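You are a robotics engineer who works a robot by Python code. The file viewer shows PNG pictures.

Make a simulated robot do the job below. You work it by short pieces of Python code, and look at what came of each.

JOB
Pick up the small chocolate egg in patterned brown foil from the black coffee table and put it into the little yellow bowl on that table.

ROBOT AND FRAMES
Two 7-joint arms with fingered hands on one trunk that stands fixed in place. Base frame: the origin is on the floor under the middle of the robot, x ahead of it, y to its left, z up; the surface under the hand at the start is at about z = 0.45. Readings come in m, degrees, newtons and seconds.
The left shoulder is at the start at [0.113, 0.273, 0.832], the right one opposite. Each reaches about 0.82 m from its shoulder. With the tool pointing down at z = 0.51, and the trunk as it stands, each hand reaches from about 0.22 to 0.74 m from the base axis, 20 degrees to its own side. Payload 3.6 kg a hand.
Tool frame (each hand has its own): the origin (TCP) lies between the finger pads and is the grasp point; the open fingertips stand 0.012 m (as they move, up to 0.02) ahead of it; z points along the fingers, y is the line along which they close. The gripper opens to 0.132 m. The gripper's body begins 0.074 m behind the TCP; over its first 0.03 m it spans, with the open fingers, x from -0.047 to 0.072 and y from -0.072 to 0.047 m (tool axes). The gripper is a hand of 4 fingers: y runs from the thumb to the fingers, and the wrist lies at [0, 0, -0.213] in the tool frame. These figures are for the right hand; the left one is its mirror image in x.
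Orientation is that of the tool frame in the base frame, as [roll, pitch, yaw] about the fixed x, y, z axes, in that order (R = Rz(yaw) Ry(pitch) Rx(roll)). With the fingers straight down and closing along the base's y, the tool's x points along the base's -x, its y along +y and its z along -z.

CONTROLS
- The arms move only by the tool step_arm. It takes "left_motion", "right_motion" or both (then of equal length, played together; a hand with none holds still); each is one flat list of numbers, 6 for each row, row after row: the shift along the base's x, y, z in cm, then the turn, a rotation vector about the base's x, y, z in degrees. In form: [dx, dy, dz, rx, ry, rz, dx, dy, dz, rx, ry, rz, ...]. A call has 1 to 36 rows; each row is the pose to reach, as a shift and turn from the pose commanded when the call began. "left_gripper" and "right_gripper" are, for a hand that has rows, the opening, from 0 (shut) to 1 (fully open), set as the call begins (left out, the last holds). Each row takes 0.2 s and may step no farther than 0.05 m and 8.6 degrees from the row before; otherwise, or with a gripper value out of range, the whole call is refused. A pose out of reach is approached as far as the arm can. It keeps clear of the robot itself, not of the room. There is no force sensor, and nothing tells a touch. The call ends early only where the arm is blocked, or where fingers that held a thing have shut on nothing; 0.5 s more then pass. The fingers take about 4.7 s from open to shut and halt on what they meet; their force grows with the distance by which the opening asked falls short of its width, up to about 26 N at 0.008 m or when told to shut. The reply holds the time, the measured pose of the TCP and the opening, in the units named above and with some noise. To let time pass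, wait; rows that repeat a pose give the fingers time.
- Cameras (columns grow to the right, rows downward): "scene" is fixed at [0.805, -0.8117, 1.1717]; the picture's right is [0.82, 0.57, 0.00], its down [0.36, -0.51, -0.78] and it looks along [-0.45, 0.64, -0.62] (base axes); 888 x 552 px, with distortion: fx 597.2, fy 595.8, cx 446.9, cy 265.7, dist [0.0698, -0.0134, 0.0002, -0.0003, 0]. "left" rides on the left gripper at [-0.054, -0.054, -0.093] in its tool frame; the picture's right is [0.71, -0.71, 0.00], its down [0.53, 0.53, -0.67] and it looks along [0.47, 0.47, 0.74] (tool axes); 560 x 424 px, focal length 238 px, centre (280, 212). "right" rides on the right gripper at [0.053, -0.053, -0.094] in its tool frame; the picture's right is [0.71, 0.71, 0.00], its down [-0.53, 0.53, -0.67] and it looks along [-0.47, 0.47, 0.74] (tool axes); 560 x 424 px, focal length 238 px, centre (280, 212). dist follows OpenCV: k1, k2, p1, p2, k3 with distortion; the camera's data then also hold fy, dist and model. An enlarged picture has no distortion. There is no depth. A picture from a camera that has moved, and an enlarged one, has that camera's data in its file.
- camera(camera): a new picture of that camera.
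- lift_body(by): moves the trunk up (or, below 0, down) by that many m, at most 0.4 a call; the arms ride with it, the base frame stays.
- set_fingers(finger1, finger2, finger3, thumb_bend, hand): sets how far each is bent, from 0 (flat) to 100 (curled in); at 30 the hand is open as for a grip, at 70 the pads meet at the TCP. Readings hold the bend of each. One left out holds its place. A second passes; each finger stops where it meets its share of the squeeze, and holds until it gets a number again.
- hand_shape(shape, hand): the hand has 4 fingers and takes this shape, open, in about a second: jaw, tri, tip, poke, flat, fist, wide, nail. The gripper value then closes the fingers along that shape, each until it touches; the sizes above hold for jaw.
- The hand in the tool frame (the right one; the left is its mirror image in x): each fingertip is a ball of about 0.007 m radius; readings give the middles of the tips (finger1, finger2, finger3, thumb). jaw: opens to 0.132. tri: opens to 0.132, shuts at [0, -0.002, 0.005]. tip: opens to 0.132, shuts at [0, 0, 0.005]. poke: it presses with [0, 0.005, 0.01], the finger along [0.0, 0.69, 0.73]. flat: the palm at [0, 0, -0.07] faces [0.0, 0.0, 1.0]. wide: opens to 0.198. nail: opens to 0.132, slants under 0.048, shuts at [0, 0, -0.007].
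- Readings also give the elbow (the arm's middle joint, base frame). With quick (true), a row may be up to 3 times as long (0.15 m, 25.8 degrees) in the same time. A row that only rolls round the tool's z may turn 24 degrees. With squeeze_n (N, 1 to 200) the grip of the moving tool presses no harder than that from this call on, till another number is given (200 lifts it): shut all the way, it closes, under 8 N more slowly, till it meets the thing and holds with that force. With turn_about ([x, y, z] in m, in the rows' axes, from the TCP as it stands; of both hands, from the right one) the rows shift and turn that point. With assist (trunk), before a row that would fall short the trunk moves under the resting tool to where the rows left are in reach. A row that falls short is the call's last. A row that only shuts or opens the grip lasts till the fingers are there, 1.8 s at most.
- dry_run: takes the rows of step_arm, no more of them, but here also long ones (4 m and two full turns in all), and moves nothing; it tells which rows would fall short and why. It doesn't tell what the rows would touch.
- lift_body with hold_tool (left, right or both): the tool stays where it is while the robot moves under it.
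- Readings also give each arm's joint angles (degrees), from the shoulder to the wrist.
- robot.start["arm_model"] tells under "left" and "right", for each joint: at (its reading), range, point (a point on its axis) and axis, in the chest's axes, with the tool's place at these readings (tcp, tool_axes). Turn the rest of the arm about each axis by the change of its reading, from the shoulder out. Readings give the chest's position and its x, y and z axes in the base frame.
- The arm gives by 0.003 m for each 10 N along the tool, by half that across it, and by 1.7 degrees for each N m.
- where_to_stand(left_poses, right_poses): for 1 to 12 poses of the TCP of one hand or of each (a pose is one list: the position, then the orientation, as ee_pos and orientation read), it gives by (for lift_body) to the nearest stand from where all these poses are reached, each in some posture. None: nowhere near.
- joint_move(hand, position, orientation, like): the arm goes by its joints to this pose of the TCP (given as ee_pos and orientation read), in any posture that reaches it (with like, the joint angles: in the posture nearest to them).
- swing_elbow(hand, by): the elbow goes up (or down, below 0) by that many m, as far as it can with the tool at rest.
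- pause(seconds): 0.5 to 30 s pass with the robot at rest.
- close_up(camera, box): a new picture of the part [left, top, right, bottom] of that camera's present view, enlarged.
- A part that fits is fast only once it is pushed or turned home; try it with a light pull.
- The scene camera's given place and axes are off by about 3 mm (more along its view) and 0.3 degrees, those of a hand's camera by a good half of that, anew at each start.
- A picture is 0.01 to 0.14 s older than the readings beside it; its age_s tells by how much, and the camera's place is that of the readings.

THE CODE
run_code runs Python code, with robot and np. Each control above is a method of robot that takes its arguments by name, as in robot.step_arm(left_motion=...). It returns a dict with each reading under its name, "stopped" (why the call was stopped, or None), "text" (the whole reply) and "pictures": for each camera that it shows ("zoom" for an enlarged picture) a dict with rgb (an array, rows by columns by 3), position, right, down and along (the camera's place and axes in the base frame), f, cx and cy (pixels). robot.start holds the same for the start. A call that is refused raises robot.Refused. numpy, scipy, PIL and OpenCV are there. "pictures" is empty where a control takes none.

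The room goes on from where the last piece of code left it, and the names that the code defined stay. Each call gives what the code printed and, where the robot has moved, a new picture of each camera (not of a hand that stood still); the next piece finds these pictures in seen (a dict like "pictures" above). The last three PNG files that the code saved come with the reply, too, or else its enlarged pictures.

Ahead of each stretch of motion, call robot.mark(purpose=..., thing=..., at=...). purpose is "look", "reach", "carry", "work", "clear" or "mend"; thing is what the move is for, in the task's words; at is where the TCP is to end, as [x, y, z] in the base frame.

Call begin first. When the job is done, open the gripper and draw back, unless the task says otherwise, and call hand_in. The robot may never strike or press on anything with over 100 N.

Request:
begin()

```text
The code runs in /workdir/runs/start0.
time_s: 0.0
left_ee_pos: [0.4156, -0.0484, 0.8772]
left_orientation: [-179.9, 0.0, 180.0]
left_gripper_width: 0.132
left_shape: jaw
left_bend: [30.0, 30.0, 30.0, 30.0]
left_fingertips: [[-0.0723, 0.0001, 0.0053], [0.0005, 0.0726, 0.0052], [0.0731, -0.0003, 0.0049], [-0.001, -0.0723, 0.0049]]
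left_joint angles: [132.3, 22.0, -53.0, 75.2, -71.7, 115.2, 1.0]
left_elbow: [0.3912, 0.2094, 0.9642]
right_ee_pos: [0.3757, -0.4586, 0.761]
right_orientation: [180.0, -0.1, -179.9]
right_gripper_width: 0.132
right_shape: jaw
right_bend: [30.0, 30.0, 30.0, 30.0]
right_fingertips: [[0.0719, 0.0002, 0.0051], [-0.0003, 0.0725, 0.0046], [-0.0713, 0.0001, 0.0054], [0.0, -0.0727, 0.0051]]
right_joint angles: [50.1, 131.7, -26.1, 117.0, 127.4, -82.0, -71.3]
right_elbow: [0.0949, -0.5308, 1.0002]
trunk travel left (down, up): [-0.089, 0.587]
chest position: [0.0705, -0.0006, 0.8121]
chest axes: [[0.9428, 0.0002, -0.3334], [-0.0002, 1.0, 0.0001], [0.3334, 0.0, 0.9428]]
at 0 s; pictures: scene, right, left
```

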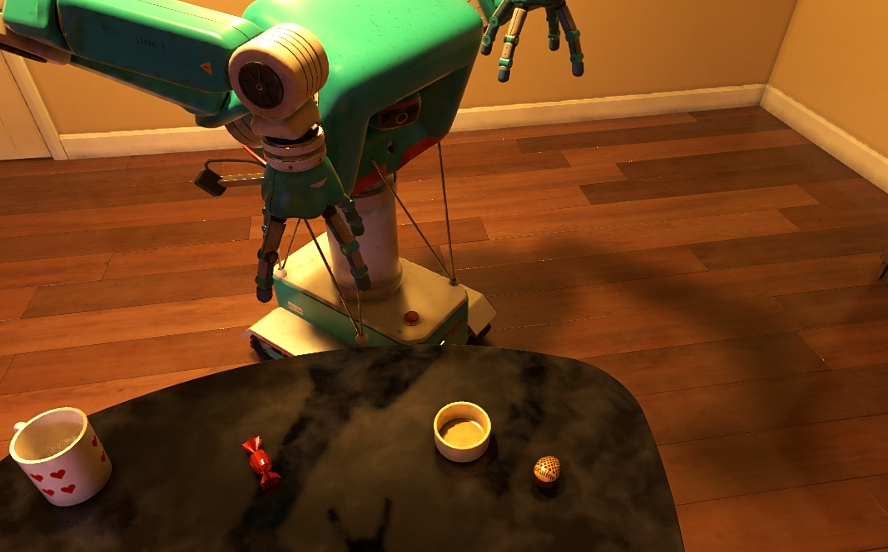

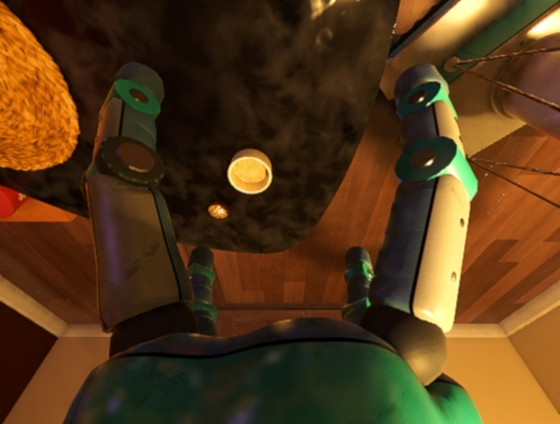

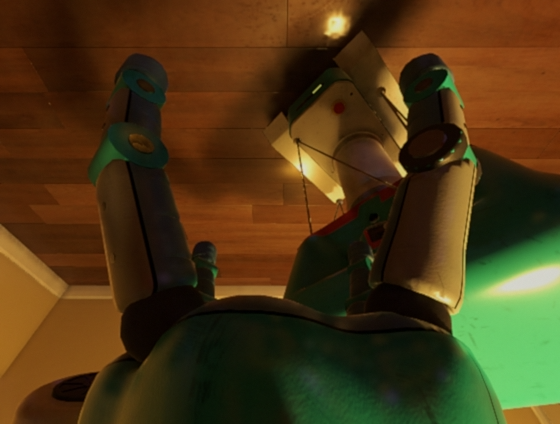

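```python
from PIL import Image
S=robot.start
print(S.keys())
for k,p in S['pictures'].items(): print(k,{a:b for a,b in p.items() if a!='rgb'})
z1=robot.close_up(camera='scene',box=[420,385,580,505])['pictures']['zoom']
z2=robot.close_up(camera='right',box=[190,135,300,235])['pictures']['zoom']
z3=robot.close_up(camera='scene',box=[516,443,576,498])['pictures']['zoom']
for n,z in zip('abc',(z1,z2,z3)):
    Image.fromarray(z['rgb']).save(n+'.png'); print({a:b for a,b in z.items() if a!='rgb'},z['rgb'].shape)
print(S['arm_model'])
```

```text
dict_keys(['stopped', 'text', 'time_s', 'left_ee_pos', 'left_orientation', 'left_gripper_width', 'left_shape', 'left_bend', 'left_fingertips', 'left_joint angles', 'left_elbow', 'right_ee_pos', 'right_orientation', 'right_gripper_width', 'right_shape', 'right_bend', 'right_fingertips', 'right_joint angles', 'right_elbow', 'trunk travel left (down, up)', 'chest position', 'chest axes', 'pictures', 'arm_model'])
scene {'position': array([ 0.805 , -0.8117,  1.1717]), 'right': array([0.8196, 0.573 , 0.    ]), 'down': array([ 0.3574, -0.5112, -0.7816]), 'along': array([-0.4478,  0.6406, -0.6238]), 'f': 597.2, 'cx': 446.9, 'cy': 265.7, 'fy': 595.8, 'dist': array([ 0.0698, -0.0134,  0.0002, -0.0003,  0.    ]), 'model': 'radial', 'age_s': 0.11}
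right {'position': array([ 0.3235, -0.5121,  0.8567]), 'right': array([-7.075e-01,  7.067e-01,  1.000e-04]), 'down': array([0.5259, 0.5263, 0.6682]), 'along': array([ 0.4722,  0.4728, -0.744 ]), 'f': 237.6, 'cx': 280.0, 'cy': 212.0, 'age_s': 0.033}
left {'position': array([ 0.4703, -0.1013,  0.9706]), 'right': array([-0.7066, -0.7077,  0.0022]), 'down': array([-0.5251,  0.5265,  0.6687]), 'along': array([-0.4744,  0.4713, -0.7435]), 'f': 237.6, 'cx': 280.0, 'cy': 212.0, 'age_s': 0.045}
{'position': array([ 0.805 , -0.8117,  1.1717]), 'right': array([0.8196, 0.573 , 0.    ]), 'down': array([ 0.3574, -0.5112, -0.7816]), 'along': array([-0.4478,  0.6406, -0.6238]), 'f': 2770.8, 'cx': 199.0, 'cy': -551.4, 'age_s': 0.11} (549, 888, 3)
{'position': array([ 0.3235, -0.5121,  0.8567]), 'right': array([-7.075e-01,  7.067e-01,  1.000e-04]), 'down': array([0.5259, 0.5263, 0.6682]), 'along': array([ 0.4722,  0.4728, -0.744 ]), 'f': 1007.4, 'cx': 428.4, 'cy': 326.5, 'age_s': 0.033} (424, 560, 3)
{'position': array([ 0.805 , -0.8117,  1.1717]), 'right': array([0.8196, 0.573 , 0.    ]), 'down': array([ 0.3574, -0.5112, -0.7816]), 'along': array([-0.4478,  0.6406, -0.6238]), 'f': 6051.2, 'cx': -550.9, 'cy': -1784.4, 'age_s': 0.11} (549, 888, 3)
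{'left': {'at': [132.32, 22.04, -52.95, 75.23, -71.74, 115.17, 1.0], 'range': [[-66.0, 170.0], [-23.0, 147.0], [-147.0, 147.0], [2.0, 144.0], [-164.0, 164.0], [-115.0, 115.0], [-172.0, 172.0]], 'point': [[0.0187, 0.2146, 0.0012], [0.0335, 0.2727, 0.0333], [0.1024, 0.2617, 0.0958], [0.2528, 0.2097, 0.2482], [0.2618, 0.1297, 0.3017], [0.2311, -0.0475, 0.3793], [0.2495, -0.0475, 0.3274]], 'axis': [[0.0003, -0.9554, -0.2955], [-0.6741, -0.2184, 0.7056], [-0.736, 0.1174, -0.6667], [0.5758, -0.4093, -0.7077], [0.1565, 0.9048, -0.396], [0.9425, -0.0169, 0.3338], [-0.3339, 0.0003, 0.9426]], 'slides': [False, False, False, False, False, False, False], 'tcp': [0.3022, -0.0475, 0.1786], 'tool_axes': [[-0.9426, -0.0004, -0.3339], [-0.0003, 1.0, -0.0004], [0.3339, -0.0003, -0.9426]]}, 'right': {'at': [50.13, 131.7, -26.08, 116.95, 127.35, -81.98, -71.32], 'range': [[-66.0, 170.0], [-23.0, 147.0], [-147.0, 147.0], [2.0, 144.0], [-164.0, 164.0], [-115.0, 115.0], [-172.0, 172.0]], 'point': [[0.0187, -0.2145, 0.0012], [0.0341, -0.2804, 0.0081], [0.0043, -0.3544, 0.0571], [-0.0397, -0.5285, 0.1849], [0.0495, -0.5204, 0.2213], [0.2318, -0.4583, 0.2567], [0.2501, -0.4583, 0.2048]], 'axis': [[-0.0003, -0.9553, 0.2956], [-0.6403, -0.2268, -0.7339], [-0.3189, -0.7907, 0.5226], [-0.3462, 0.6105, 0.7123], [0.931, 0.3172, 0.1807], [0.302, -0.9473, 0.107], [0.3329, -0.0003, -0.9429]], 'slides': [False, False, False, False, False, False, False], 'tcp': [0.3027, -0.4583, 0.0559], 'tool_axes': [[-0.9429, -0.0001, -0.3329], [0.0, 1.0, -0.0003], [0.3329, -0.0003, -0.9429]]}}
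at 0 s; pictures: a.png, b.png, c.png
```

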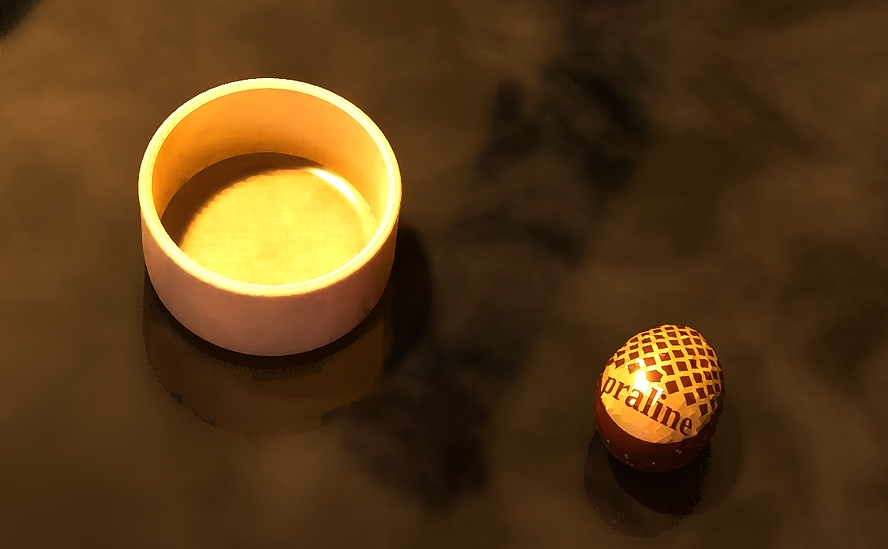

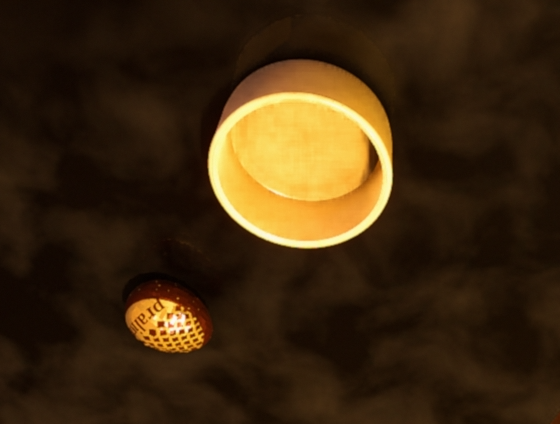

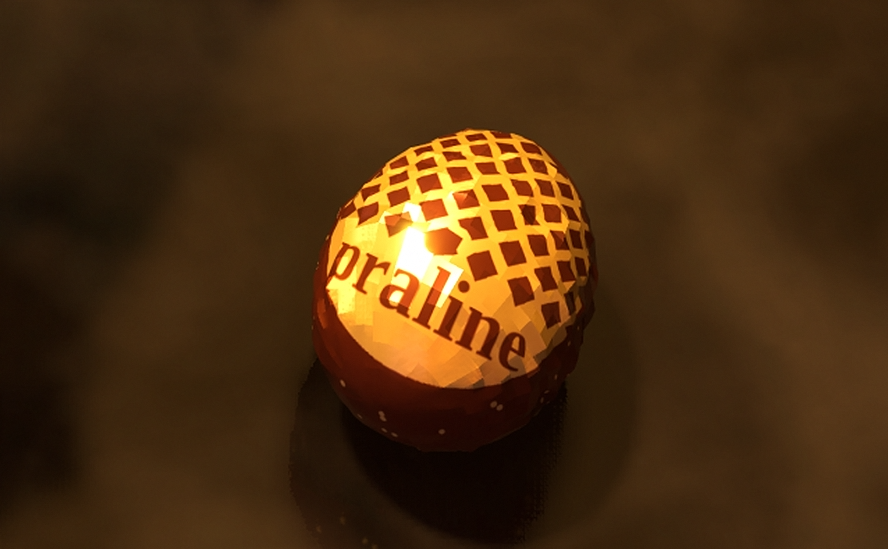

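```python
import cv2
from scipy.optimize import least_squares
from scipy.spatial.transform import Rotation as Rot
def ray(p,u,v):
    if 'dist' in p:
        K=np.array([[p['f'],0,p['cx']],[0,p['fy'],p['cy']],[0,0,1]])
        x,y=cv2.undistortPoints(np.array([[[u,v]]],float),K,np.array(p['dist']))[0,0]
    else: x,y=(u-p['cx'])/p['f'],(v-p['cy'])/p['f']
    d=x*p['right']+y*p['down']+p['along']; return np.array(p['position']),d/np.linalg.norm(d)
def proj(p,X):
    d=np.asarray(X)-p['position']; z=d@p['along']
    return np.stack([p['cx']+p['f']*(d@p['right'])/z,p['cy']+p['f']*(d@p['down'])/z],-1)
def tri(*rs):
    A=sum(np.eye(3)-np.outer(d,d) for o,d in rs); b=sum((np.eye(3)-np.outer(d,d))@o for o,d in rs)
    X=np.linalg.solve(A,b); return X,[np.linalg.norm(np.cross(X-o,d)) for o,d in rs]
def onz(r,z): o,d=r; return o+d*(z-o[2])/d[2]
print('egg',tri(ray(z1,660,398),ray(z2,169,317)))
print('egg',tri(ray(z3,455,290),ray(z2,169,317)))
print('rim',tri(ray(z1,270,187),ray(z2,300.5,170)))
rim1=[(139,190),(270,78),(401,187),(270,296),(175,111),(365,115),(177,263),(363,264)]
# threshold-free fit of circles
def circ_res(p,pts,c,r):
    t=np.linspace(0,2*np.pi,1440); P=proj(p,np.array(c)+r*np.stack([np.cos(t),np.sin(t),0*t],1))
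    return P
def ext(P): return np.array([P[:,0].min(),P[:,1].min(),P[:,0].max(),P[:,1].max()])
def f(x):
    c=x[:3]; r=x[3]; b=[x[0],x[1],x[4]]
    return np.r_[(ext(circ_res(z1,0,c,r))-[138.5,78,401.5,296])/3,ext(circ_res(z2,0,c,r))-[208,92.5,392.5,248],(ext(circ_res(z1,0,b,r))[3]-356)/3,ext(circ_res(z2,0,b,r))[1]-59]
s=least_squares(f,[.5,-.35,.49,.04,.45]);print(s.x,s.fun)
za=robot.close_up(camera='right',box=[0,0,140,240])['pictures']['zoom']
zb=robot.close_up(camera='right',box=[200,195,240,227])['pictures']['zoom']
Image.fromarray(za['rgb']).save('a.png');Image.fromarray(zb['rgb']).save('b.png')
```

```text
egg (array([ 0.65652728, -0.36745838,  0.47008736]), [np.float64(0.002561317393346895), np.float64(0.002561317393346862)])
egg (array([ 0.65650096, -0.36753568,  0.47005737]), [np.float64(0.00264679662280876), np.float64(0.002646796622808687)])
rim (array([ 0.53220313, -0.38243897,  0.48678594]), [np.float64(0.0017696712095455075), np.float64(0.0017696712095454739)])
[ 0.53338098 -0.38058602  0.48904705  0.03942575  0.45996538] [ 3.32182655 -2.7951797   4.16492259 -2.07451047 -0.70414628 -1.29714021
 -1.51450489 -1.75750673 -2.45965483 -1.47471783]
at 0 s; pictures: a.png, b.png
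```

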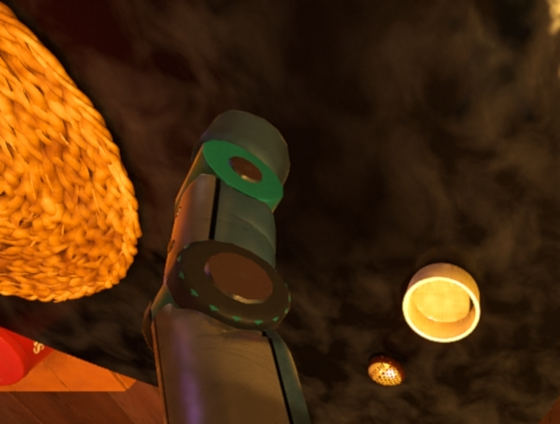

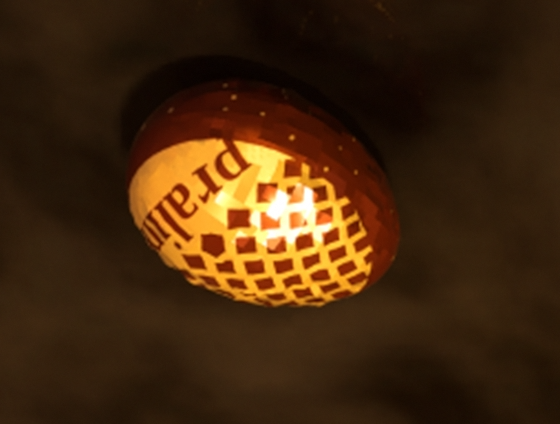

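```python
o3=[(470,128),(520,136),(560,165),(588,210),(598,260),(593,310),(578,360),(545,405),(500,438),(450,451),(400,445),(355,415),(325,370),(313,320),(318,265),(340,208),(375,172),(420,143)]
ob=[(128,180),(140,135),(170,100),(225,80),(280,87),(330,115),(375,160),(398,210),(397,250),(370,288),(320,306),(270,304),(215,290),(170,265),(140,225)]
def sil(p,pts,c,a,b,yaw):
    ax=np.array([np.cos(yaw),np.sin(yaw),0]); M=np.eye(3)/b+(1/a-1/b)*np.outer(ax,ax)
    r=[]
    for u,v in pts:
        o,d=ray(p,u,v); o2=M@(o-c); d2=M@d; d2/=np.linalg.norm(d2)
        r.append((np.linalg.norm(np.cross(o2,d2))-1)*b*1000)
    return r
def f(x):
    c=x[:3]; e=np.cross(ray(z3,455,290)[1],ray(zb,265,195)[1]); e/=np.linalg.norm(e)
    return sil(z3,o3,c+e*x[6],*x[3:6])+sil(zb,ob,c-e*x[6],*x[3:6])
s=least_squares(f,[.6565,-.3675,.47,.023,.017,1.6,0],x_scale=[.01]*5+[1,.01]);print(s.x,np.degrees(s.x[5]),np.round(s.fun,1))
def f(x):
    c=x[:3]; r=x[3]; b=np.array([x[0],x[1],x[4]])
    e=np.cross(ray(z1,270,187)[1],ray(z2,300,170)[1]); e*=x[5]/np.linalg.norm(e)
    return np.r_[(ext(circ_res(z1,0,c+e,r))-[138.5,78,401.5,296])/1.5,ext(circ_res(z2,0,c-e,r))-[208,92.5,392.5,248],(ext(circ_res(z1,0,b+e,r))[3]-356)/1.5,ext(circ_res(z2,0,b-e,r))[1]-59]
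s2=least_squares(f,[.5,-.35,.49,.04,.45,0]);print(s2.x,s2.fun)
for yaw in (180,135,90,225,270):
    print(yaw,robot.where_to_stand(right_poses=[[.6565,-.3675,.47,180,0,yaw],[.533,-.382,.48,180,0,yaw]])['text'])
for rz in (0,45,-45,90,-90):
    print(rz,robot.dry_run(right_motion=[28,9.1,-20,0,0,rz, 28,9.1,-29,0,0,rz, 28,9.1,-22,0,0,rz, 15.7,7.7,-22,0,0,rz,15.7,7.7,-28,0,0,rz])['text'])
```

```text
[ 0.65655892 -0.36735843  0.47024597  0.0225641   0.01724174  1.64214061
  0.00261492] 94.08772612753589 [-0.2 -0.  -0.   0.1  0.1 -0.1  0.2  0.  -0.1 -0.3 -0.2 -0.2  0.   0.2
  0.3  0.4 -0.3 -0.5  0.2 -0.4 -0.2  0.3  0.3 -0.3 -0.3  0.3  0.6  0.4
 -0.3 -0.8 -0.2  0.7  0.5]
[ 0.53232866 -0.38222505  0.48934926  0.03923949  0.4601038   0.00229545] [-0.60349661 -0.73108163  0.48112311  0.57965383  0.59281061  0.48316878
 -0.65330554 -0.51691353 -0.0319712  -0.03811297]
180 by: 0.0
135 by: 0.0
90 by: 0.0
225 by: 0.0
270 by: 0.0
0 every row is in reach
right fingertips at the last pose, as now bent (base frame): [[0.46, -0.381, 0.478], [0.532, -0.309, 0.478], [0.604, -0.381, 0.478], [0.532, -0.454, 0.478]]
45 every row is in reach
right fingertips at the last pose, as now bent (base frame): [[0.481, -0.432, 0.478], [0.481, -0.33, 0.478], [0.583, -0.33, 0.478], [0.583, -0.433, 0.478]]
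-45 every row is in reach
right fingertips at the last pose, as now bent (base frame): [[0.481, -0.33, 0.478], [0.583, -0.33, 0.478], [0.583, -0.432, 0.478], [0.48, -0.433, 0.478]]
90 every row is in reach
right fingertips at the last pose, as now bent (base frame): [[0.532, -0.453, 0.478], [0.46, -0.381, 0.478], [0.532, -0.309, 0.478], [0.605, -0.381, 0.478]]
-90 every row is in reach
right fingertips at the last pose, as now bent (base frame): [[0.532, -0.309, 0.478], [0.604, -0.381, 0.478], [0.532, -0.453, 0.478], [0.459, -0.381, 0.478]]
at 0 s; pictures: scene
```

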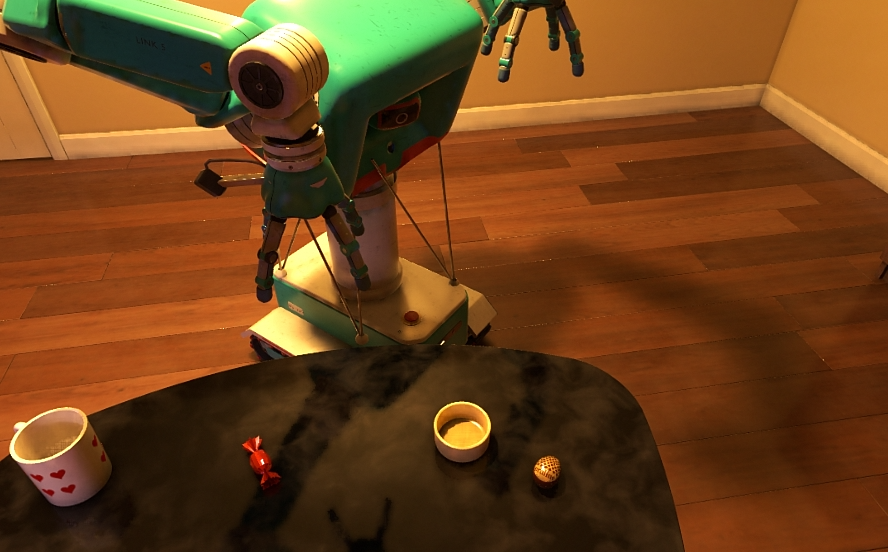

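```python
zf=robot.close_up(camera='scene',box=[190,150,430,310])['pictures']['zoom']
im=zf['rgb'].copy()
R0=Rot.from_euler('xyz',S['right_orientation'],degrees=True).as_matrix()
for t in S['right_fingertips']:
    X=np.array(S['right_ee_pos'])+R0@np.array(t); uv=proj(zf,X); d=(X-zf['position'])@zf['along']
    cv2.circle(im,tuple(int(a) for a in uv),int(0.007*zf['f']/d),(255,255,255),1); print(uv,d,zf['f']/d/1000)
Image.fromarray(im).save('a.png')
zg=robot.close_up(camera='scene',box=[460,0,610,95])['pictures']['zoom']
im=zg['rgb'].copy()
R0=Rot.from_euler('xyz',S['left_orientation'],degrees=True).as_matrix()
for t in S['left_fingertips']:
    X=np.array(S['left_ee_pos'])+R0@np.array(t); uv=proj(zg,X); d=(X-zg['position'])@zg['along']
    cv2.circle(im,tuple(int(a) for a in uv),int(0.007*zg['f']/d),(255,255,255),1); print(uv,d,zg['f']/d/1000)
Image.fromarray(im).save('b.png')
pr=S['pictures']['right']
for uv in [(79,130),(60,70),(20,10),(60,165),(0,168)]: print(onz(ray(pr,*uv),.453),onz(ray(pr,*uv),.52))
```

```text
[306.30921578 296.49999116] 0.7099827408742273 2.8864081927915928
[602.57425478 265.70794072] 0.7238705364819693 2.8310310984055995
[619.4495603  450.00783231] 0.6462972242885617 3.170832123340544
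[287.4869391  488.64977185] 0.6311880428053471 3.2467345086129686
[692.81292482 389.93058759] 0.8180408380365152 4.288416710857909
[554.84474736 245.09430663] 0.8971007725477949 3.910485987027838
[162.53586009 267.47176508] 0.8826452105354382 3.974530148837362
[270.42806083 417.23499892] 0.8032617118049766 4.367318830766988
[ 0.69179846 -0.63911933  0.453     ] [ 0.63067387 -0.61803859  0.52      ]
[ 0.61053348 -0.68724912  0.453     ] [ 0.56289602 -0.65818052  0.52      ]
[ 0.56940619 -0.74221488  0.453     ] [ 0.52859441 -0.70402391  0.52      ]
[ 0.79492023 -0.64370433  0.453     ] [ 0.71668105 -0.62186264  0.52      ]
[ 0.88568585 -0.72490243  0.453     ] [ 0.79238278 -0.68958472  0.52      ]
at 0 s; pictures: a.png, b.png
```

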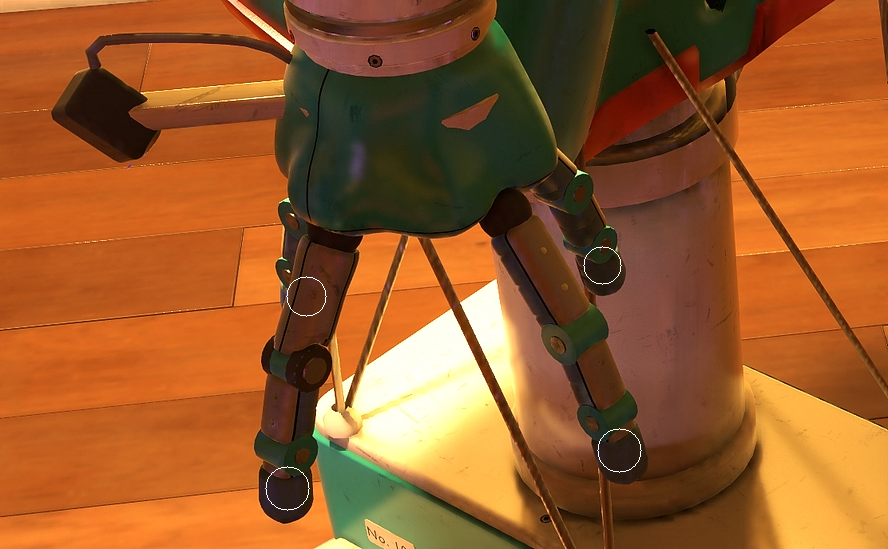

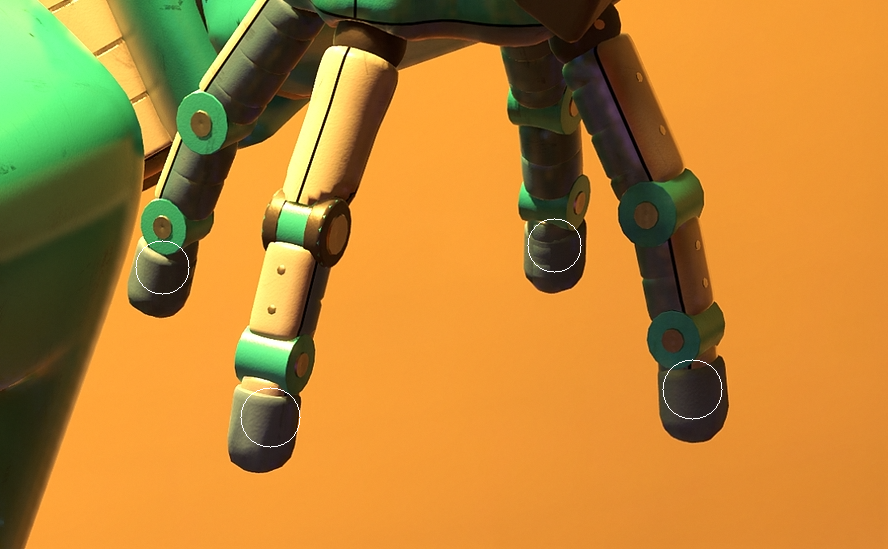

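```python
def adj(p,dt,dr):
    q=dict(p); R=Rot.from_rotvec(dr).as_matrix(); B=np.stack([p['right'],p['down'],p['along']],1)
    B2=B@R; q['right'],q['down'],q['along']=B2.T; q['position']=p['position']+B@dt; return q
def tips(r,h):
    R=Rot.from_euler('xyz',r[h+'_orientation'],degrees=True).as_matrix()
    return np.array(r[h+'_ee_pos'])+np.array(r[h+'_fingertips'])@R.T
TR,TL=tips(S,'right'),tips(S,'left')
def fb(x):
    st,sr,ht,hr=x[0:3],x[3:6],x[6:9],x[9:12]; c=x[12:15]; bc=x[18:21]; r=x[21]
    res=[st/.003,sr/np.radians(.3),ht/.0017,hr/np.radians(.17)]
    res+=[((proj(adj(zf,st,sr),TR[1:])-[(604,272),(623,460),(286,498)])/4.5).ravel(),((proj(adj(zg,st,sr),TL)-[(693,409),(554,263),(159,288),(261,440)])/6).ravel()]
    res+=[np.array(sil(adj(z3,st,sr),o3,c,*x[15:18]))/.7,np.array(sil(adj(zb,ht,hr),ob,c,*x[15:18]))/.7]
    res+=[(ext(circ_res(adj(z1,st,sr),0,bc,r))-[138.5,78,401.5,296])/1.5,ext(circ_res(adj(z2,ht,hr),0,bc,r))-[208,92.5,392.5,248]]
    return np.concatenate(res)
x0=np.r_[np.zeros(12),s.x[:6],s2.x[:4]]
sb=least_squares(fb,x0,x_scale=np.r_[[.01]*17,1,[.01]*4]); print(np.round(sb.x,4),sb.cost)
def sm(t): t=np.clip(t,0,1); return t*t*(3-2*t)
egg=sb.x[12:15]
p0=np.array(S['right_ee_pos']); goal=np.array([egg[0],egg[1],0.535])
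N=17; rows=[]
for i in range(1,N+1):
    t=i/N; d=(goal-p0)*[sm(t/.9),sm(t/.9),sm(t)]*100
    rows+=[*d,0,0,-86*sm(t/.95)]
rows=[float(a) for a in rows]
print(robot.dry_run(right_motion=rows)['text'])
```

```text
[-1.0000e-04 -8.0000e-04 -1.0000e-03  3.7000e-03  6.0000e-04 -6.0000e-04
 -6.0000e-04 -8.0000e-04  5.0000e-04  1.4000e-03 -1.0000e-03  8.0000e-04
  6.5530e-01 -3.6760e-01  4.7240e-01  2.2500e-02  1.7200e-02  1.6393e+00
  5.3120e-01 -3.8260e-01  4.9220e-01  3.9100e-02] 6.647583759385681
every row is in reach
right fingertips at the last pose, as now bent (base frame): [[0.649, -0.296, 0.532], [0.726, -0.362, 0.532], [0.659, -0.439, 0.532], [0.582, -0.372, 0.532]]
at 0 s; pictures: scene
```

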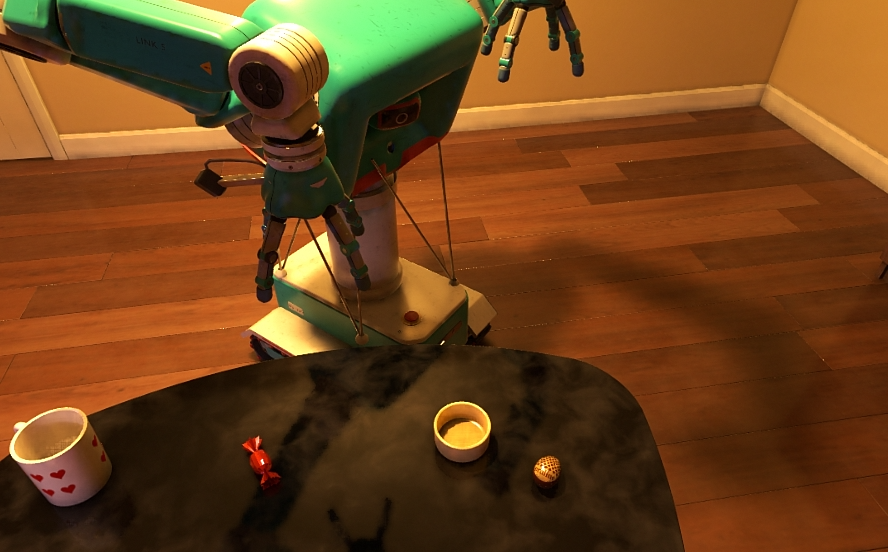

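```python
robot.mark(purpose='reach',thing='small chocolate egg in patterned brown foil',at=[float(egg[0]),float(egg[1]),0.474])
r=robot.hand_shape(shape='tip',hand='right')
r=robot.step_arm(right_motion=rows,right_gripper=0.45); print(r['text'])
```

```text
time_s: 6.2
left_ee_pos: [0.416, -0.0483, 0.8773]
left_orientation: [-179.9, -0.1, 180.0]
left_gripper_width: 0.132
left_shape: jaw
left_bend: [30.0, 30.0, 30.0, 30.0]
left_fingertips: [[-0.0723, 0.0001, 0.0053], [0.0005, 0.0726, 0.0052], [0.0731, -0.0003, 0.0049], [-0.001, -0.0723, 0.0049]]
left_joint angles: [132.6, 22.0, -52.9, 75.0, -71.6, 115.3, 1.0]
left_elbow: [0.3941, 0.2072, 0.9612]
right_ee_pos: [0.654, -0.3674, 0.5363]
right_orientation: [-179.9, 0.1, 94.0]
right_gripper_width: 0.0588
right_shape: tip
right_bend: [5.0, 52.0, 5.0, 52.0]
right_fingertips: [[0.0959, -0.0004, -0.0097], [0.0003, 0.0359, 0.0053], [-0.0965, -0.0001, -0.0096], [0.0005, -0.0362, 0.0054]]
right_joint angles: [82.2, 53.6, -51.9, 59.3, 76.0, -90.7, 16.7]
right_elbow: [0.3714, -0.4434, 0.7539]
right joints allow a turn about the tool's z of: [160.0, -190.0]
trunk travel left (down, up): [-0.089, 0.587]
chest position: [0.0716, -0.001, 0.8103]
chest axes: [[0.9419, 0.0001, -0.3358], [-0.0001, 1.0, 0.0], [0.3358, 0.0, 0.9419]]
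at 6 s; pictures: scene, right
```

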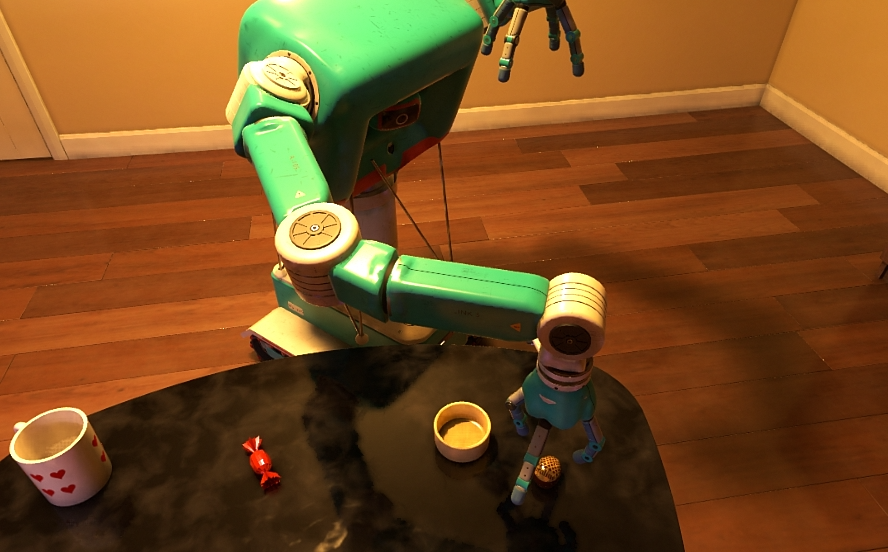

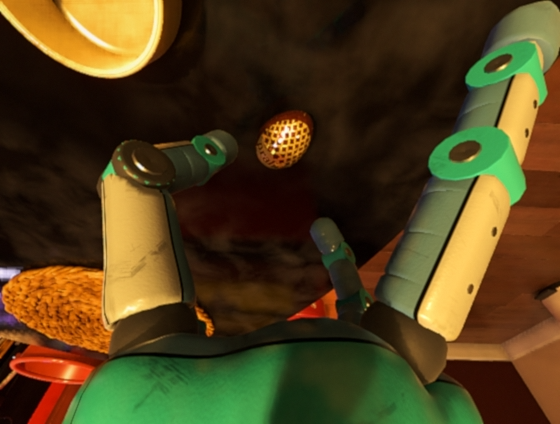

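```python
r1=r
zc=robot.close_up(camera='right',box=[235,100,340,180])['pictures']['zoom']
zs=robot.close_up(camera='scene',box=[420,370,640,510])['pictures']['zoom']
zd=robot.close_up(camera='right',box=[0,0,240,200])['pictures']['zoom']
print(proj(zc,egg),proj(adj(zc,sb.x[6:9],sb.x[9:12]),egg))
im=zs['rgb'].copy(); q=adj(zs,sb.x[:3],sb.x[3:6])
for X in tips(r,'right'):
    uv=proj(q,X); d=(X-q['position'])@q['along']; print(uv,q['f']/d/1000)
    cv2.circle(im,tuple(int(a) for a in uv),int(0.007*q['f']/d),(255,255,255),1)
Image.fromarray(zc['rgb']).save('a.png');Image.fromarray(im).save('b.png');Image.fromarray(zd['rgb']).save('c.png')
```

```text
[251.0352668  220.17936936] [256.5582083 227.0251518]
[643.52835638  59.86430034] 2.9328100460180275
[635.12885648 342.36189988] 3.2097044703681665
[399.28806662 507.27875912] 3.493747095283442
[424.84768229 242.11865098] 3.0877260738655337
at 6 s; pictures: a.png, b.png, c.png
```

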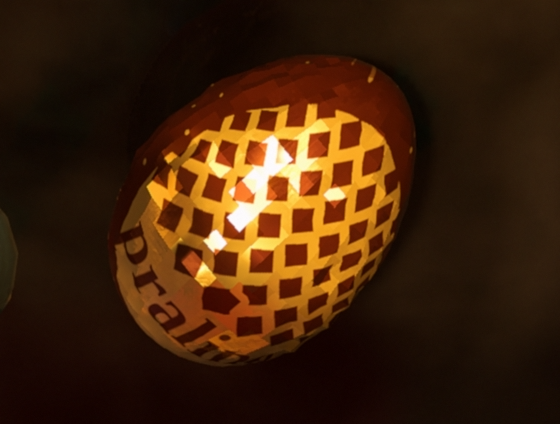

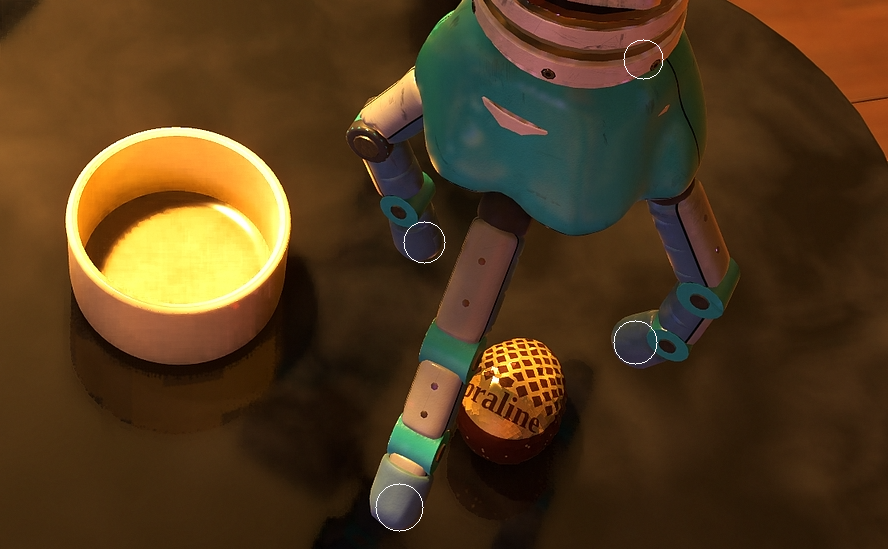

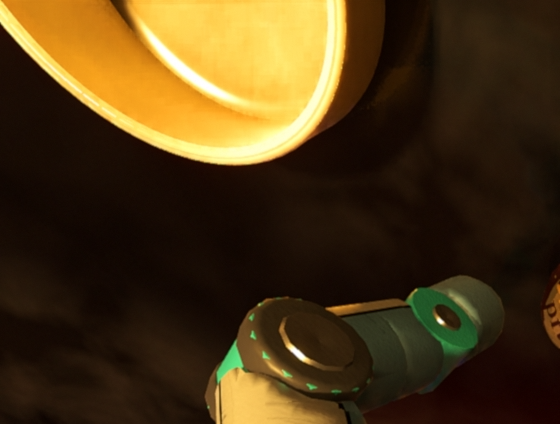

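```python
oc=[(330,55),(375,63),(405,92),(416,140),(410,195),(390,248),(355,298),(310,338),(265,360),(220,366),(175,355),(138,325),(115,280),(110,235),(120,185),(150,135),(200,94),(260,67)]
rimd=[(0,26),(60,88),(120,130),(180,158),(230,165),(280,156),(320,122),(341,70),(347,10)]
T1=tips(r1,'right')
def fb2(x):
    st,sr,ht,hr=x[0:3],x[3:6],x[6:9],x[9:12]; c=x[12:15]; bc=x[18:21]; rr=x[21]
    q=adj(zd,ht,hr)
    return np.r_[fb(x),np.array(sil(adj(zc,ht,hr),oc,c,*x[15:18]))/.7,[(np.linalg.norm(onz(ray(q,*uv),bc[2])-bc)-rr)/.0007 for uv in rimd],((proj(adj(zs,st,sr),T1[1:])-[(634,341),(398,506),(422,240)])/4).ravel()]
sb2=least_squares(fb2,sb.x,x_scale=np.r_[[.01]*17,1,[.01]*4]); X=sb2.x; print(np.round(X[:12],4),'\negg',np.round(X[12:18],4),'bowl',np.round(X[18:],4),sb2.cost)
R1=Rot.from_euler('xyz',r1['right_orientation'],degrees=True).as_matrix(); P1=np.array(r1['right_ee_pos'])
def ontool(rr,xt,R=R1,P=P1):
    o,d=rr; o=R.T@(o-P); d=R.T@d; return o+d*(xt-o[0])/d[0]
for uv in [(447,317),(318,344)]: print(ontool(ray(adj(zd,X[6:9],X[9:12]),*uv),.010))
for uv in [(668,345),(698,301),(398,212),(368,143)]: print(ontool(ray(adj(zs,X[:3],X[3:6]),*uv),-.010))
# bowl floor: far inner edge in the scene view
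q=adj(z1,X[:3],X[3:6])
for z in (.456,.459,.462,.465):
    print(z,[np.linalg.norm(onz(rr,z)[:2]-X[18:20]).round(4) for rr in (ray(q,268,152),ray(adj(z2,X[6:9],X[9:12]),300,202),ray(q,270,356))])
print('inner',[np.linalg.norm(onz(ray(q,*uv),X[20])[:2]-X[18:20]).round(4) for uv in [(152,188),(388,186),(270,89),(270,284)]])
```

```text
[-0.0004 -0.0009 -0.0014  0.0033  0.0013 -0.0015 -0.0002 -0.0008  0.0008
  0.0023  0.0004  0.0013] 
egg [ 0.6554 -0.3662  0.4704  0.023   0.0172  1.6374] bowl [ 0.5313 -0.3814  0.4904  0.0392] 13.255907749355645
[ 0.01       -0.04361564 -0.02232038]
[ 0.01       -0.05513966 -0.0447138 ]
[-0.01        0.04798825 -0.01531979]
[-0.01        0.05318265 -0.04136783]
[-0.01       -0.042147   -0.01779258]
[-0.01       -0.05470254 -0.04374871]
0.456 [np.float64(0.0375), np.float64(0.0384), np.float64(0.0359)]
0.459 [np.float64(0.0352), np.float64(0.0363), np.float64(0.0378)]
0.462 [np.float64(0.0329), np.float64(0.0342), np.float64(0.0398)]
0.465 [np.float64(0.0306), np.float64(0.032), np.float64(0.0418)]
inner [np.float64(0.0351), np.float64(0.035), np.float64(0.0349), np.float64(0.035)]
at 6 s; pictures: none, as the robot has not moved
```

```python
print(zc['position'],zd['position'],seen['right']['position'])
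egg=X[12:15].copy(); bowl=X[18:21].copy()
tgt=np.array([0.6554,-0.3670,0.477])
cur=(P1+goal)/2
def line(d,n):
    return [float(a) for i in range(1,n+1) for a in (*(np.array(d)*100*sm(i/n)),0,0,0)]
robot.mark(purpose='reach',thing='small chocolate egg in patterned brown foil',at=tgt.tolist())
r=robot.step_arm(right_motion=line(tgt-cur,6))
def show(r): print({k:v for k,v in r.items() if k.startswith('right_') or k=='stopped'})
show(r)
zs2=robot.close_up(camera='scene',box=[480,420,620,520])['pictures']['zoom'];Image.fromarray(zs2['rgb']).save('a.png')
```

```text
[ 0.5971 -0.3185  0.6325] [ 0.5971 -0.3185  0.6325] [ 0.5971 -0.3185  0.6325]
{'stopped': None, 'right_ee_pos': [0.6548, -0.3672, 0.4772], 'right_orientation': [-179.9, 0.1, 94.0], 'right_gripper_width': 0.0588, 'right_shape': 'tip', 'right_bend': [5.0, 52.0, 5.0, 52.0], 'right_fingertips': [[0.0959, -0.0004, -0.0097], [0.0003, 0.0359, 0.0053], [-0.0965, -0.0001, -0.0096], [0.0005, -0.0362, 0.0054]], 'right_joint angles': [78.5, 49.4, -52.6, 53.7, 73.5, -84.8, 14.1], 'right_elbow': [0.3741, -0.4278, 0.7281]}
at 8 s; pictures: scene, right, a.png
```

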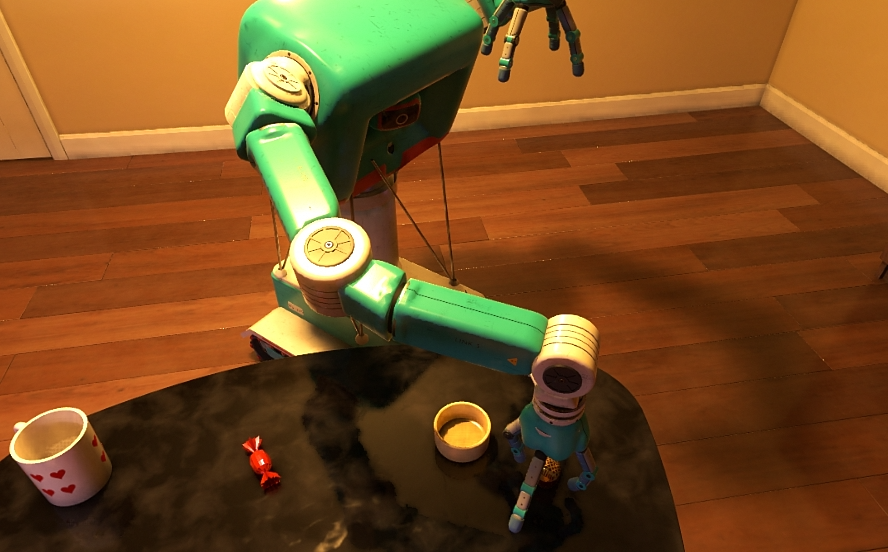

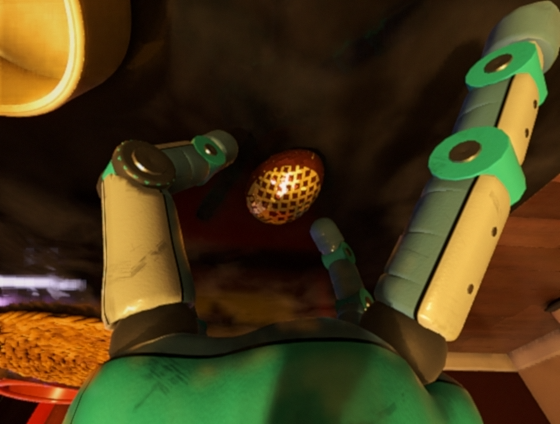

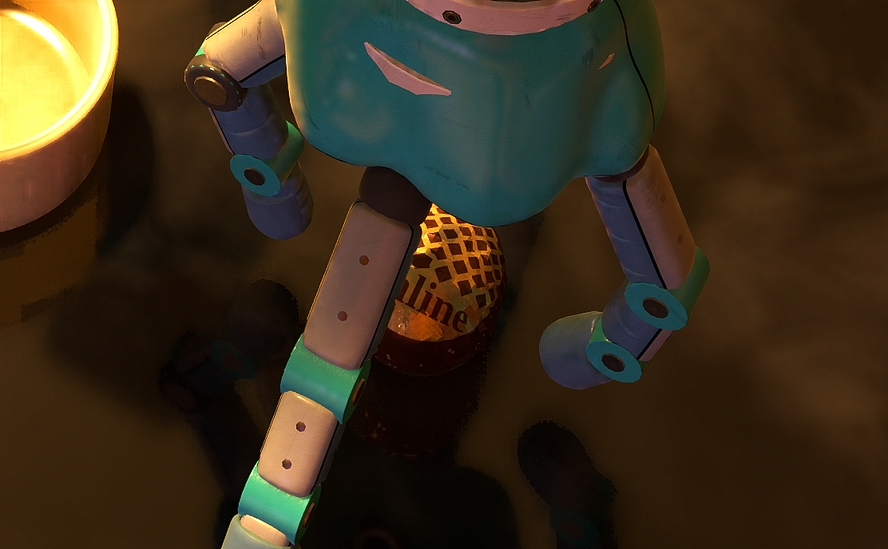

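```python
r2=r
ze=robot.close_up(camera='right',box=[185,115,375,260])['pictures']['zoom']
im=ze['rgb'].copy(); q=adj(ze,X[6:9],X[9:12]); T=tips(r,'right')
im=(255*(im/255.)**.6).astype(np.uint8)
for Y,rad in [(T[1],.007),(T[3],.007),(egg,.001)]:
    uv=proj(q,Y); d=(Y-q['position'])@q['along']; print(uv,q['f']/d/1000)
    cv2.circle(im,tuple(int(a) for a in uv),int(rad*q['f']/d),(255,255,255),1)
cv2.line(im,tuple(int(a) for a in proj(q,T[1])),tuple(int(a) for a in proj(q,T[3])),(0,255,255),1)
Image.fromarray(im).save('a.png')
im=(255*(zs2['rgb']/255.)**.6).astype(np.uint8); q=adj(zs2,X[:3],X[3:6])
for Y,rad in [(T[1],.007),(T[3],.007),(egg,.001)]:
    uv=proj(q,Y); d=(Y-q['position'])@q['along']; print(uv,q['f']/d/1000)
    cv2.circle(im,tuple(int(a) for a in uv),int(rad*q['f']/d),(255,255,255),1)
cv2.line(im,tuple(int(a) for a in proj(q,T[1])),tuple(int(a) for a in proj(q,T[3])),(0,255,255),1)
Image.fromarray(im).save('b.png')
```

```text
[407.68555872 328.64360215] 4.940325734196543
[116.77757905  94.60241437] 6.5120339707094885
[287.70880712 223.92621135] 5.56411341356078
[568.40042479 353.94984267] 4.291852776140293
[287.97577392 214.05289911] 4.136522021239958
[429.2529825  286.04044048] 4.207978671505144
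at 8 s; pictures: a.png, b.png
```

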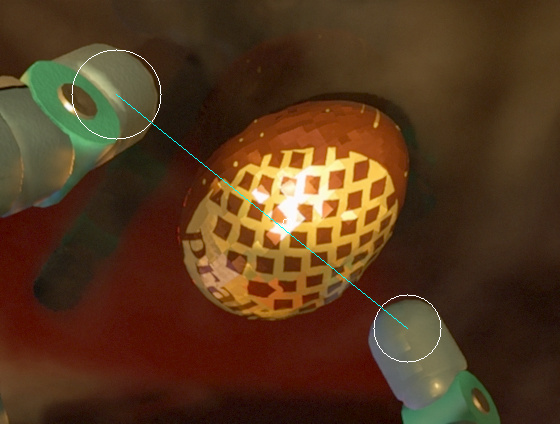

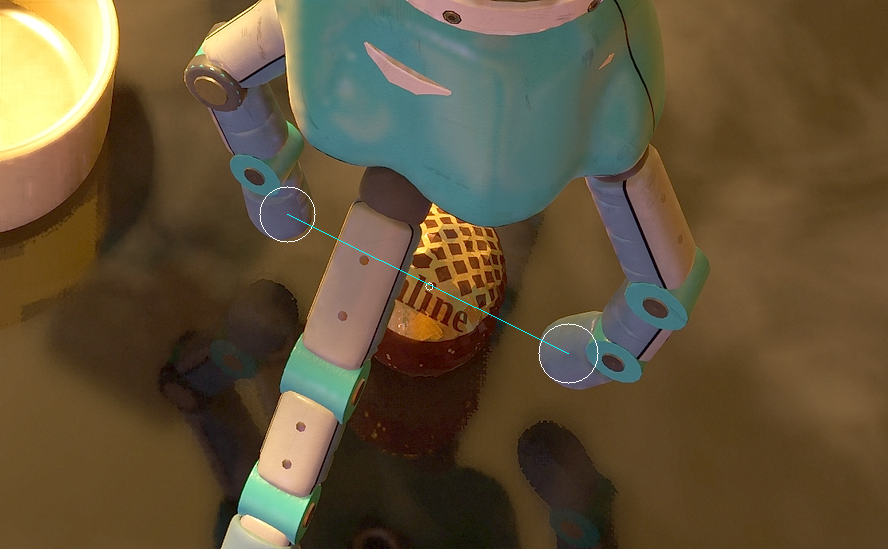

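```python
r=robot.step_arm(right_motion=[0,0,0,0,0,0],right_gripper=0.0,squeeze_n=5); show(r)
zs3=robot.close_up(camera='scene',box=[480,420,620,520])['pictures']['zoom'];Image.fromarray((255*(zs3['rgb']/255.)**.6).astype(np.uint8)).save('a.png')
ze3=robot.close_up(camera='right',box=[130,110,375,295])['pictures']['zoom'];Image.fromarray((255*(ze3['rgb']/255.)**.6).astype(np.uint8)).save('b.png')
```

```text
{'stopped': None, 'right_ee_pos': [0.6548, -0.3672, 0.4776], 'right_orientation': [-179.9, 0.1, 94.0], 'right_gripper_width': 0.0292, 'right_shape': 'tip', 'right_bend': [13.0, 61.0, 13.0, 61.0], 'right_fingertips': [[0.0895, 0.0008, -0.0041], [0.0005, 0.023, 0.0055], [-0.0906, -0.0002, -0.004], [-0.0003, -0.0207, 0.0052]], 'right_joint angles': [78.5, 49.4, -52.6, 53.7, 73.6, -84.8, 14.1], 'right_elbow': [0.3741, -0.4278, 0.7281]}
at 10 s; pictures: scene, right, a.png, b.png
```

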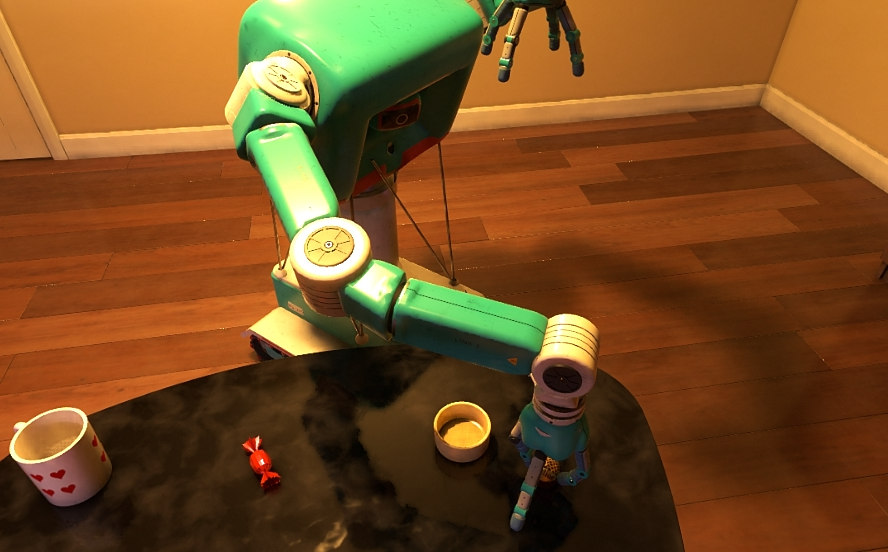

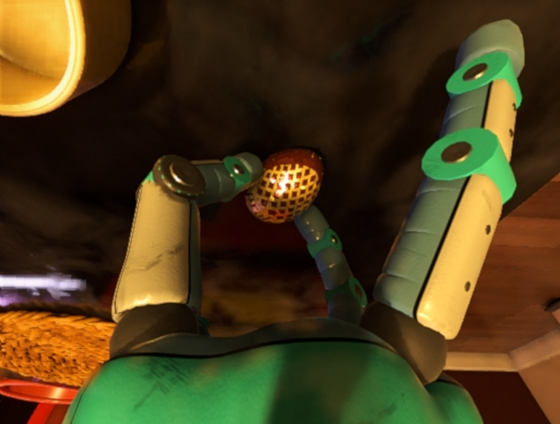

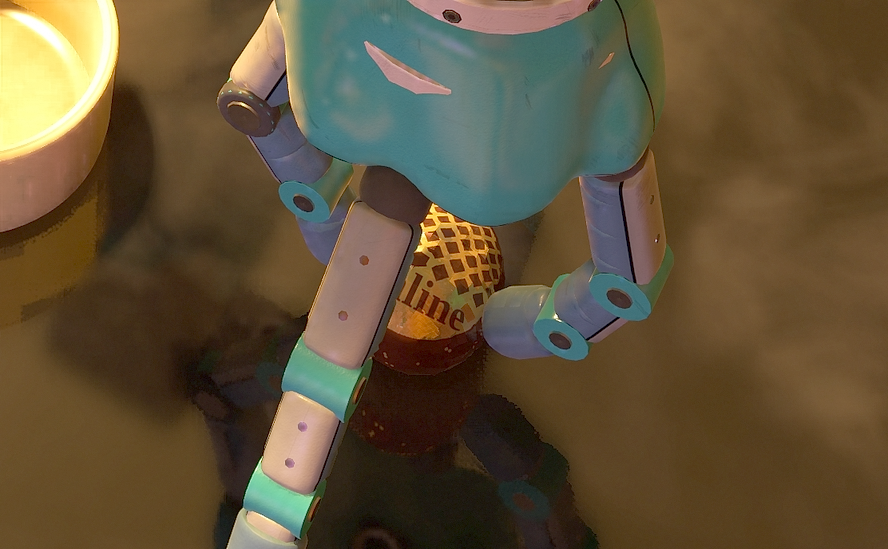

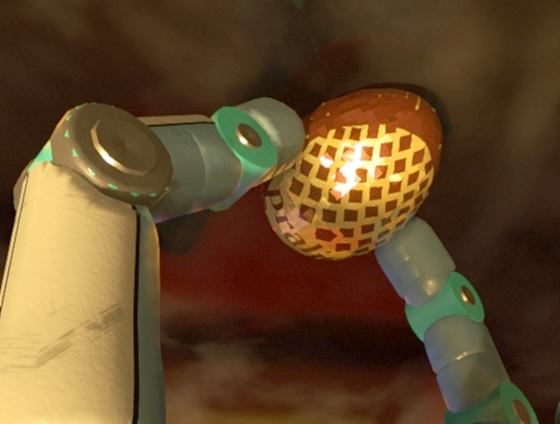

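```python
r3=r
R3=Rot.from_euler('xyz',r['right_orientation'],degrees=True).as_matrix(); P3=np.array(r['right_ee_pos'])
qh=adj(ze3,X[6:9],X[9:12]); qs=adj(zs3,X[:3],X[3:6])
for w in (.009,.0105):
    print(w)
    for uv in [(249,135),(122,147),(467,296),(520,412)]: print(' h',ontool(ray(qh,*uv),w,R3,P3).round(4))
    for uv in [(303,203),(239,112),(560,340),(619,298)]: print(' s',ontool(ray(qs,*uv),-w,R3,P3).round(4))
oe=[(380,88),(415,94),(437,118),(441,150),(430,190),(408,220),(365,254),(330,260),(295,250),(272,225),(264,195),(315,110),(345,95)]
ff=least_squares(lambda x: sil(qh,oe,x[:3],X[15],X[16],x[3]),[*egg,1.64],x_scale=[.01,.01,.01,1]); print(ff.x,R3.T@(ff.x[:3]-P3))
```

```text
0.009
 h [ 0.009  -0.031  -0.0168]
 h [ 0.009  -0.0469 -0.0379]
 h [ 0.009   0.0289 -0.0141]
 h [ 0.009   0.0393 -0.0377]
 s [-0.009  -0.0297 -0.0158]
 s [-0.009  -0.0481 -0.0378]
 s [-0.009   0.0351 -0.0122]
 s [-0.009   0.0455 -0.0374]
0.0105
 h [ 0.0105 -0.0318 -0.0194]
 h [ 0.0105 -0.0472 -0.0398]
 h [ 0.0105  0.026  -0.0168]
 h [ 0.0105  0.0362 -0.0396]
 s [-0.0105 -0.0292 -0.018 ]
 s [-0.0105 -0.0476 -0.04  ]
 s [-0.0105  0.0353 -0.0145]
 s [-0.0105  0.0457 -0.0396]
[ 0.6546067  -0.36522113  0.46872018  1.6826365 ] [ 2.00302349e-03 -3.92939149e-05  8.87641754e-03]
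at 10 s; pictures: none, as the robot has not moved
```

```python
end=np.array([0.531,-0.3814,0.503])
robot.mark(purpose='carry',thing='small chocolate egg into the little yellow bowl',at=[0.531,-0.3814,0.494])
N=16; rows=[]; d=end-P3; H=0.056
for i in range(1,N+1):
    t=i/N; a=sm((t-.14)/.68); z=H*sm(t/.42)+(d[2]-H)*sm((t-.64)/.36)
    rows+=[100*d[0]*a,100*d[1]*a,100*z,0,0,0]
rows=[float(a) for a in rows]
r=robot.step_arm(right_motion=rows); show(r)
zs4=robot.close_up(camera='scene',box=[395,375,535,475])['pictures']['zoom'];Image.fromarray((255*(zs4['rgb']/255.)**.7).astype(np.uint8)).save('a.png')
ze4=robot.close_up(camera='right',box=[170,90,400,280])['pictures']['zoom'];Image.fromarray(ze4['rgb']).save('b.png')
```

```text
{'stopped': None, 'right_ee_pos': [0.5315, -0.3818, 0.5034], 'right_orientation': [-179.8, 0.0, 94.0], 'right_gripper_width': 0.0286, 'right_shape': 'tip', 'right_bend': [24.0, 61.0, 24.0, 61.0], 'right_fingertips': [[0.0788, -0.0003, 0.0018], [0.0005, 0.023, 0.0055], [-0.0791, -0.0003, 0.0023], [-0.0003, -0.0207, 0.0052]], 'right_joint angles': [62.8, 71.7, -47.7, 96.7, 78.7, -85.2, 33.2], 'right_elbow': [0.2841, -0.5332, 0.7468]}
at 13 s; pictures: scene, right, a.png, b.png
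```

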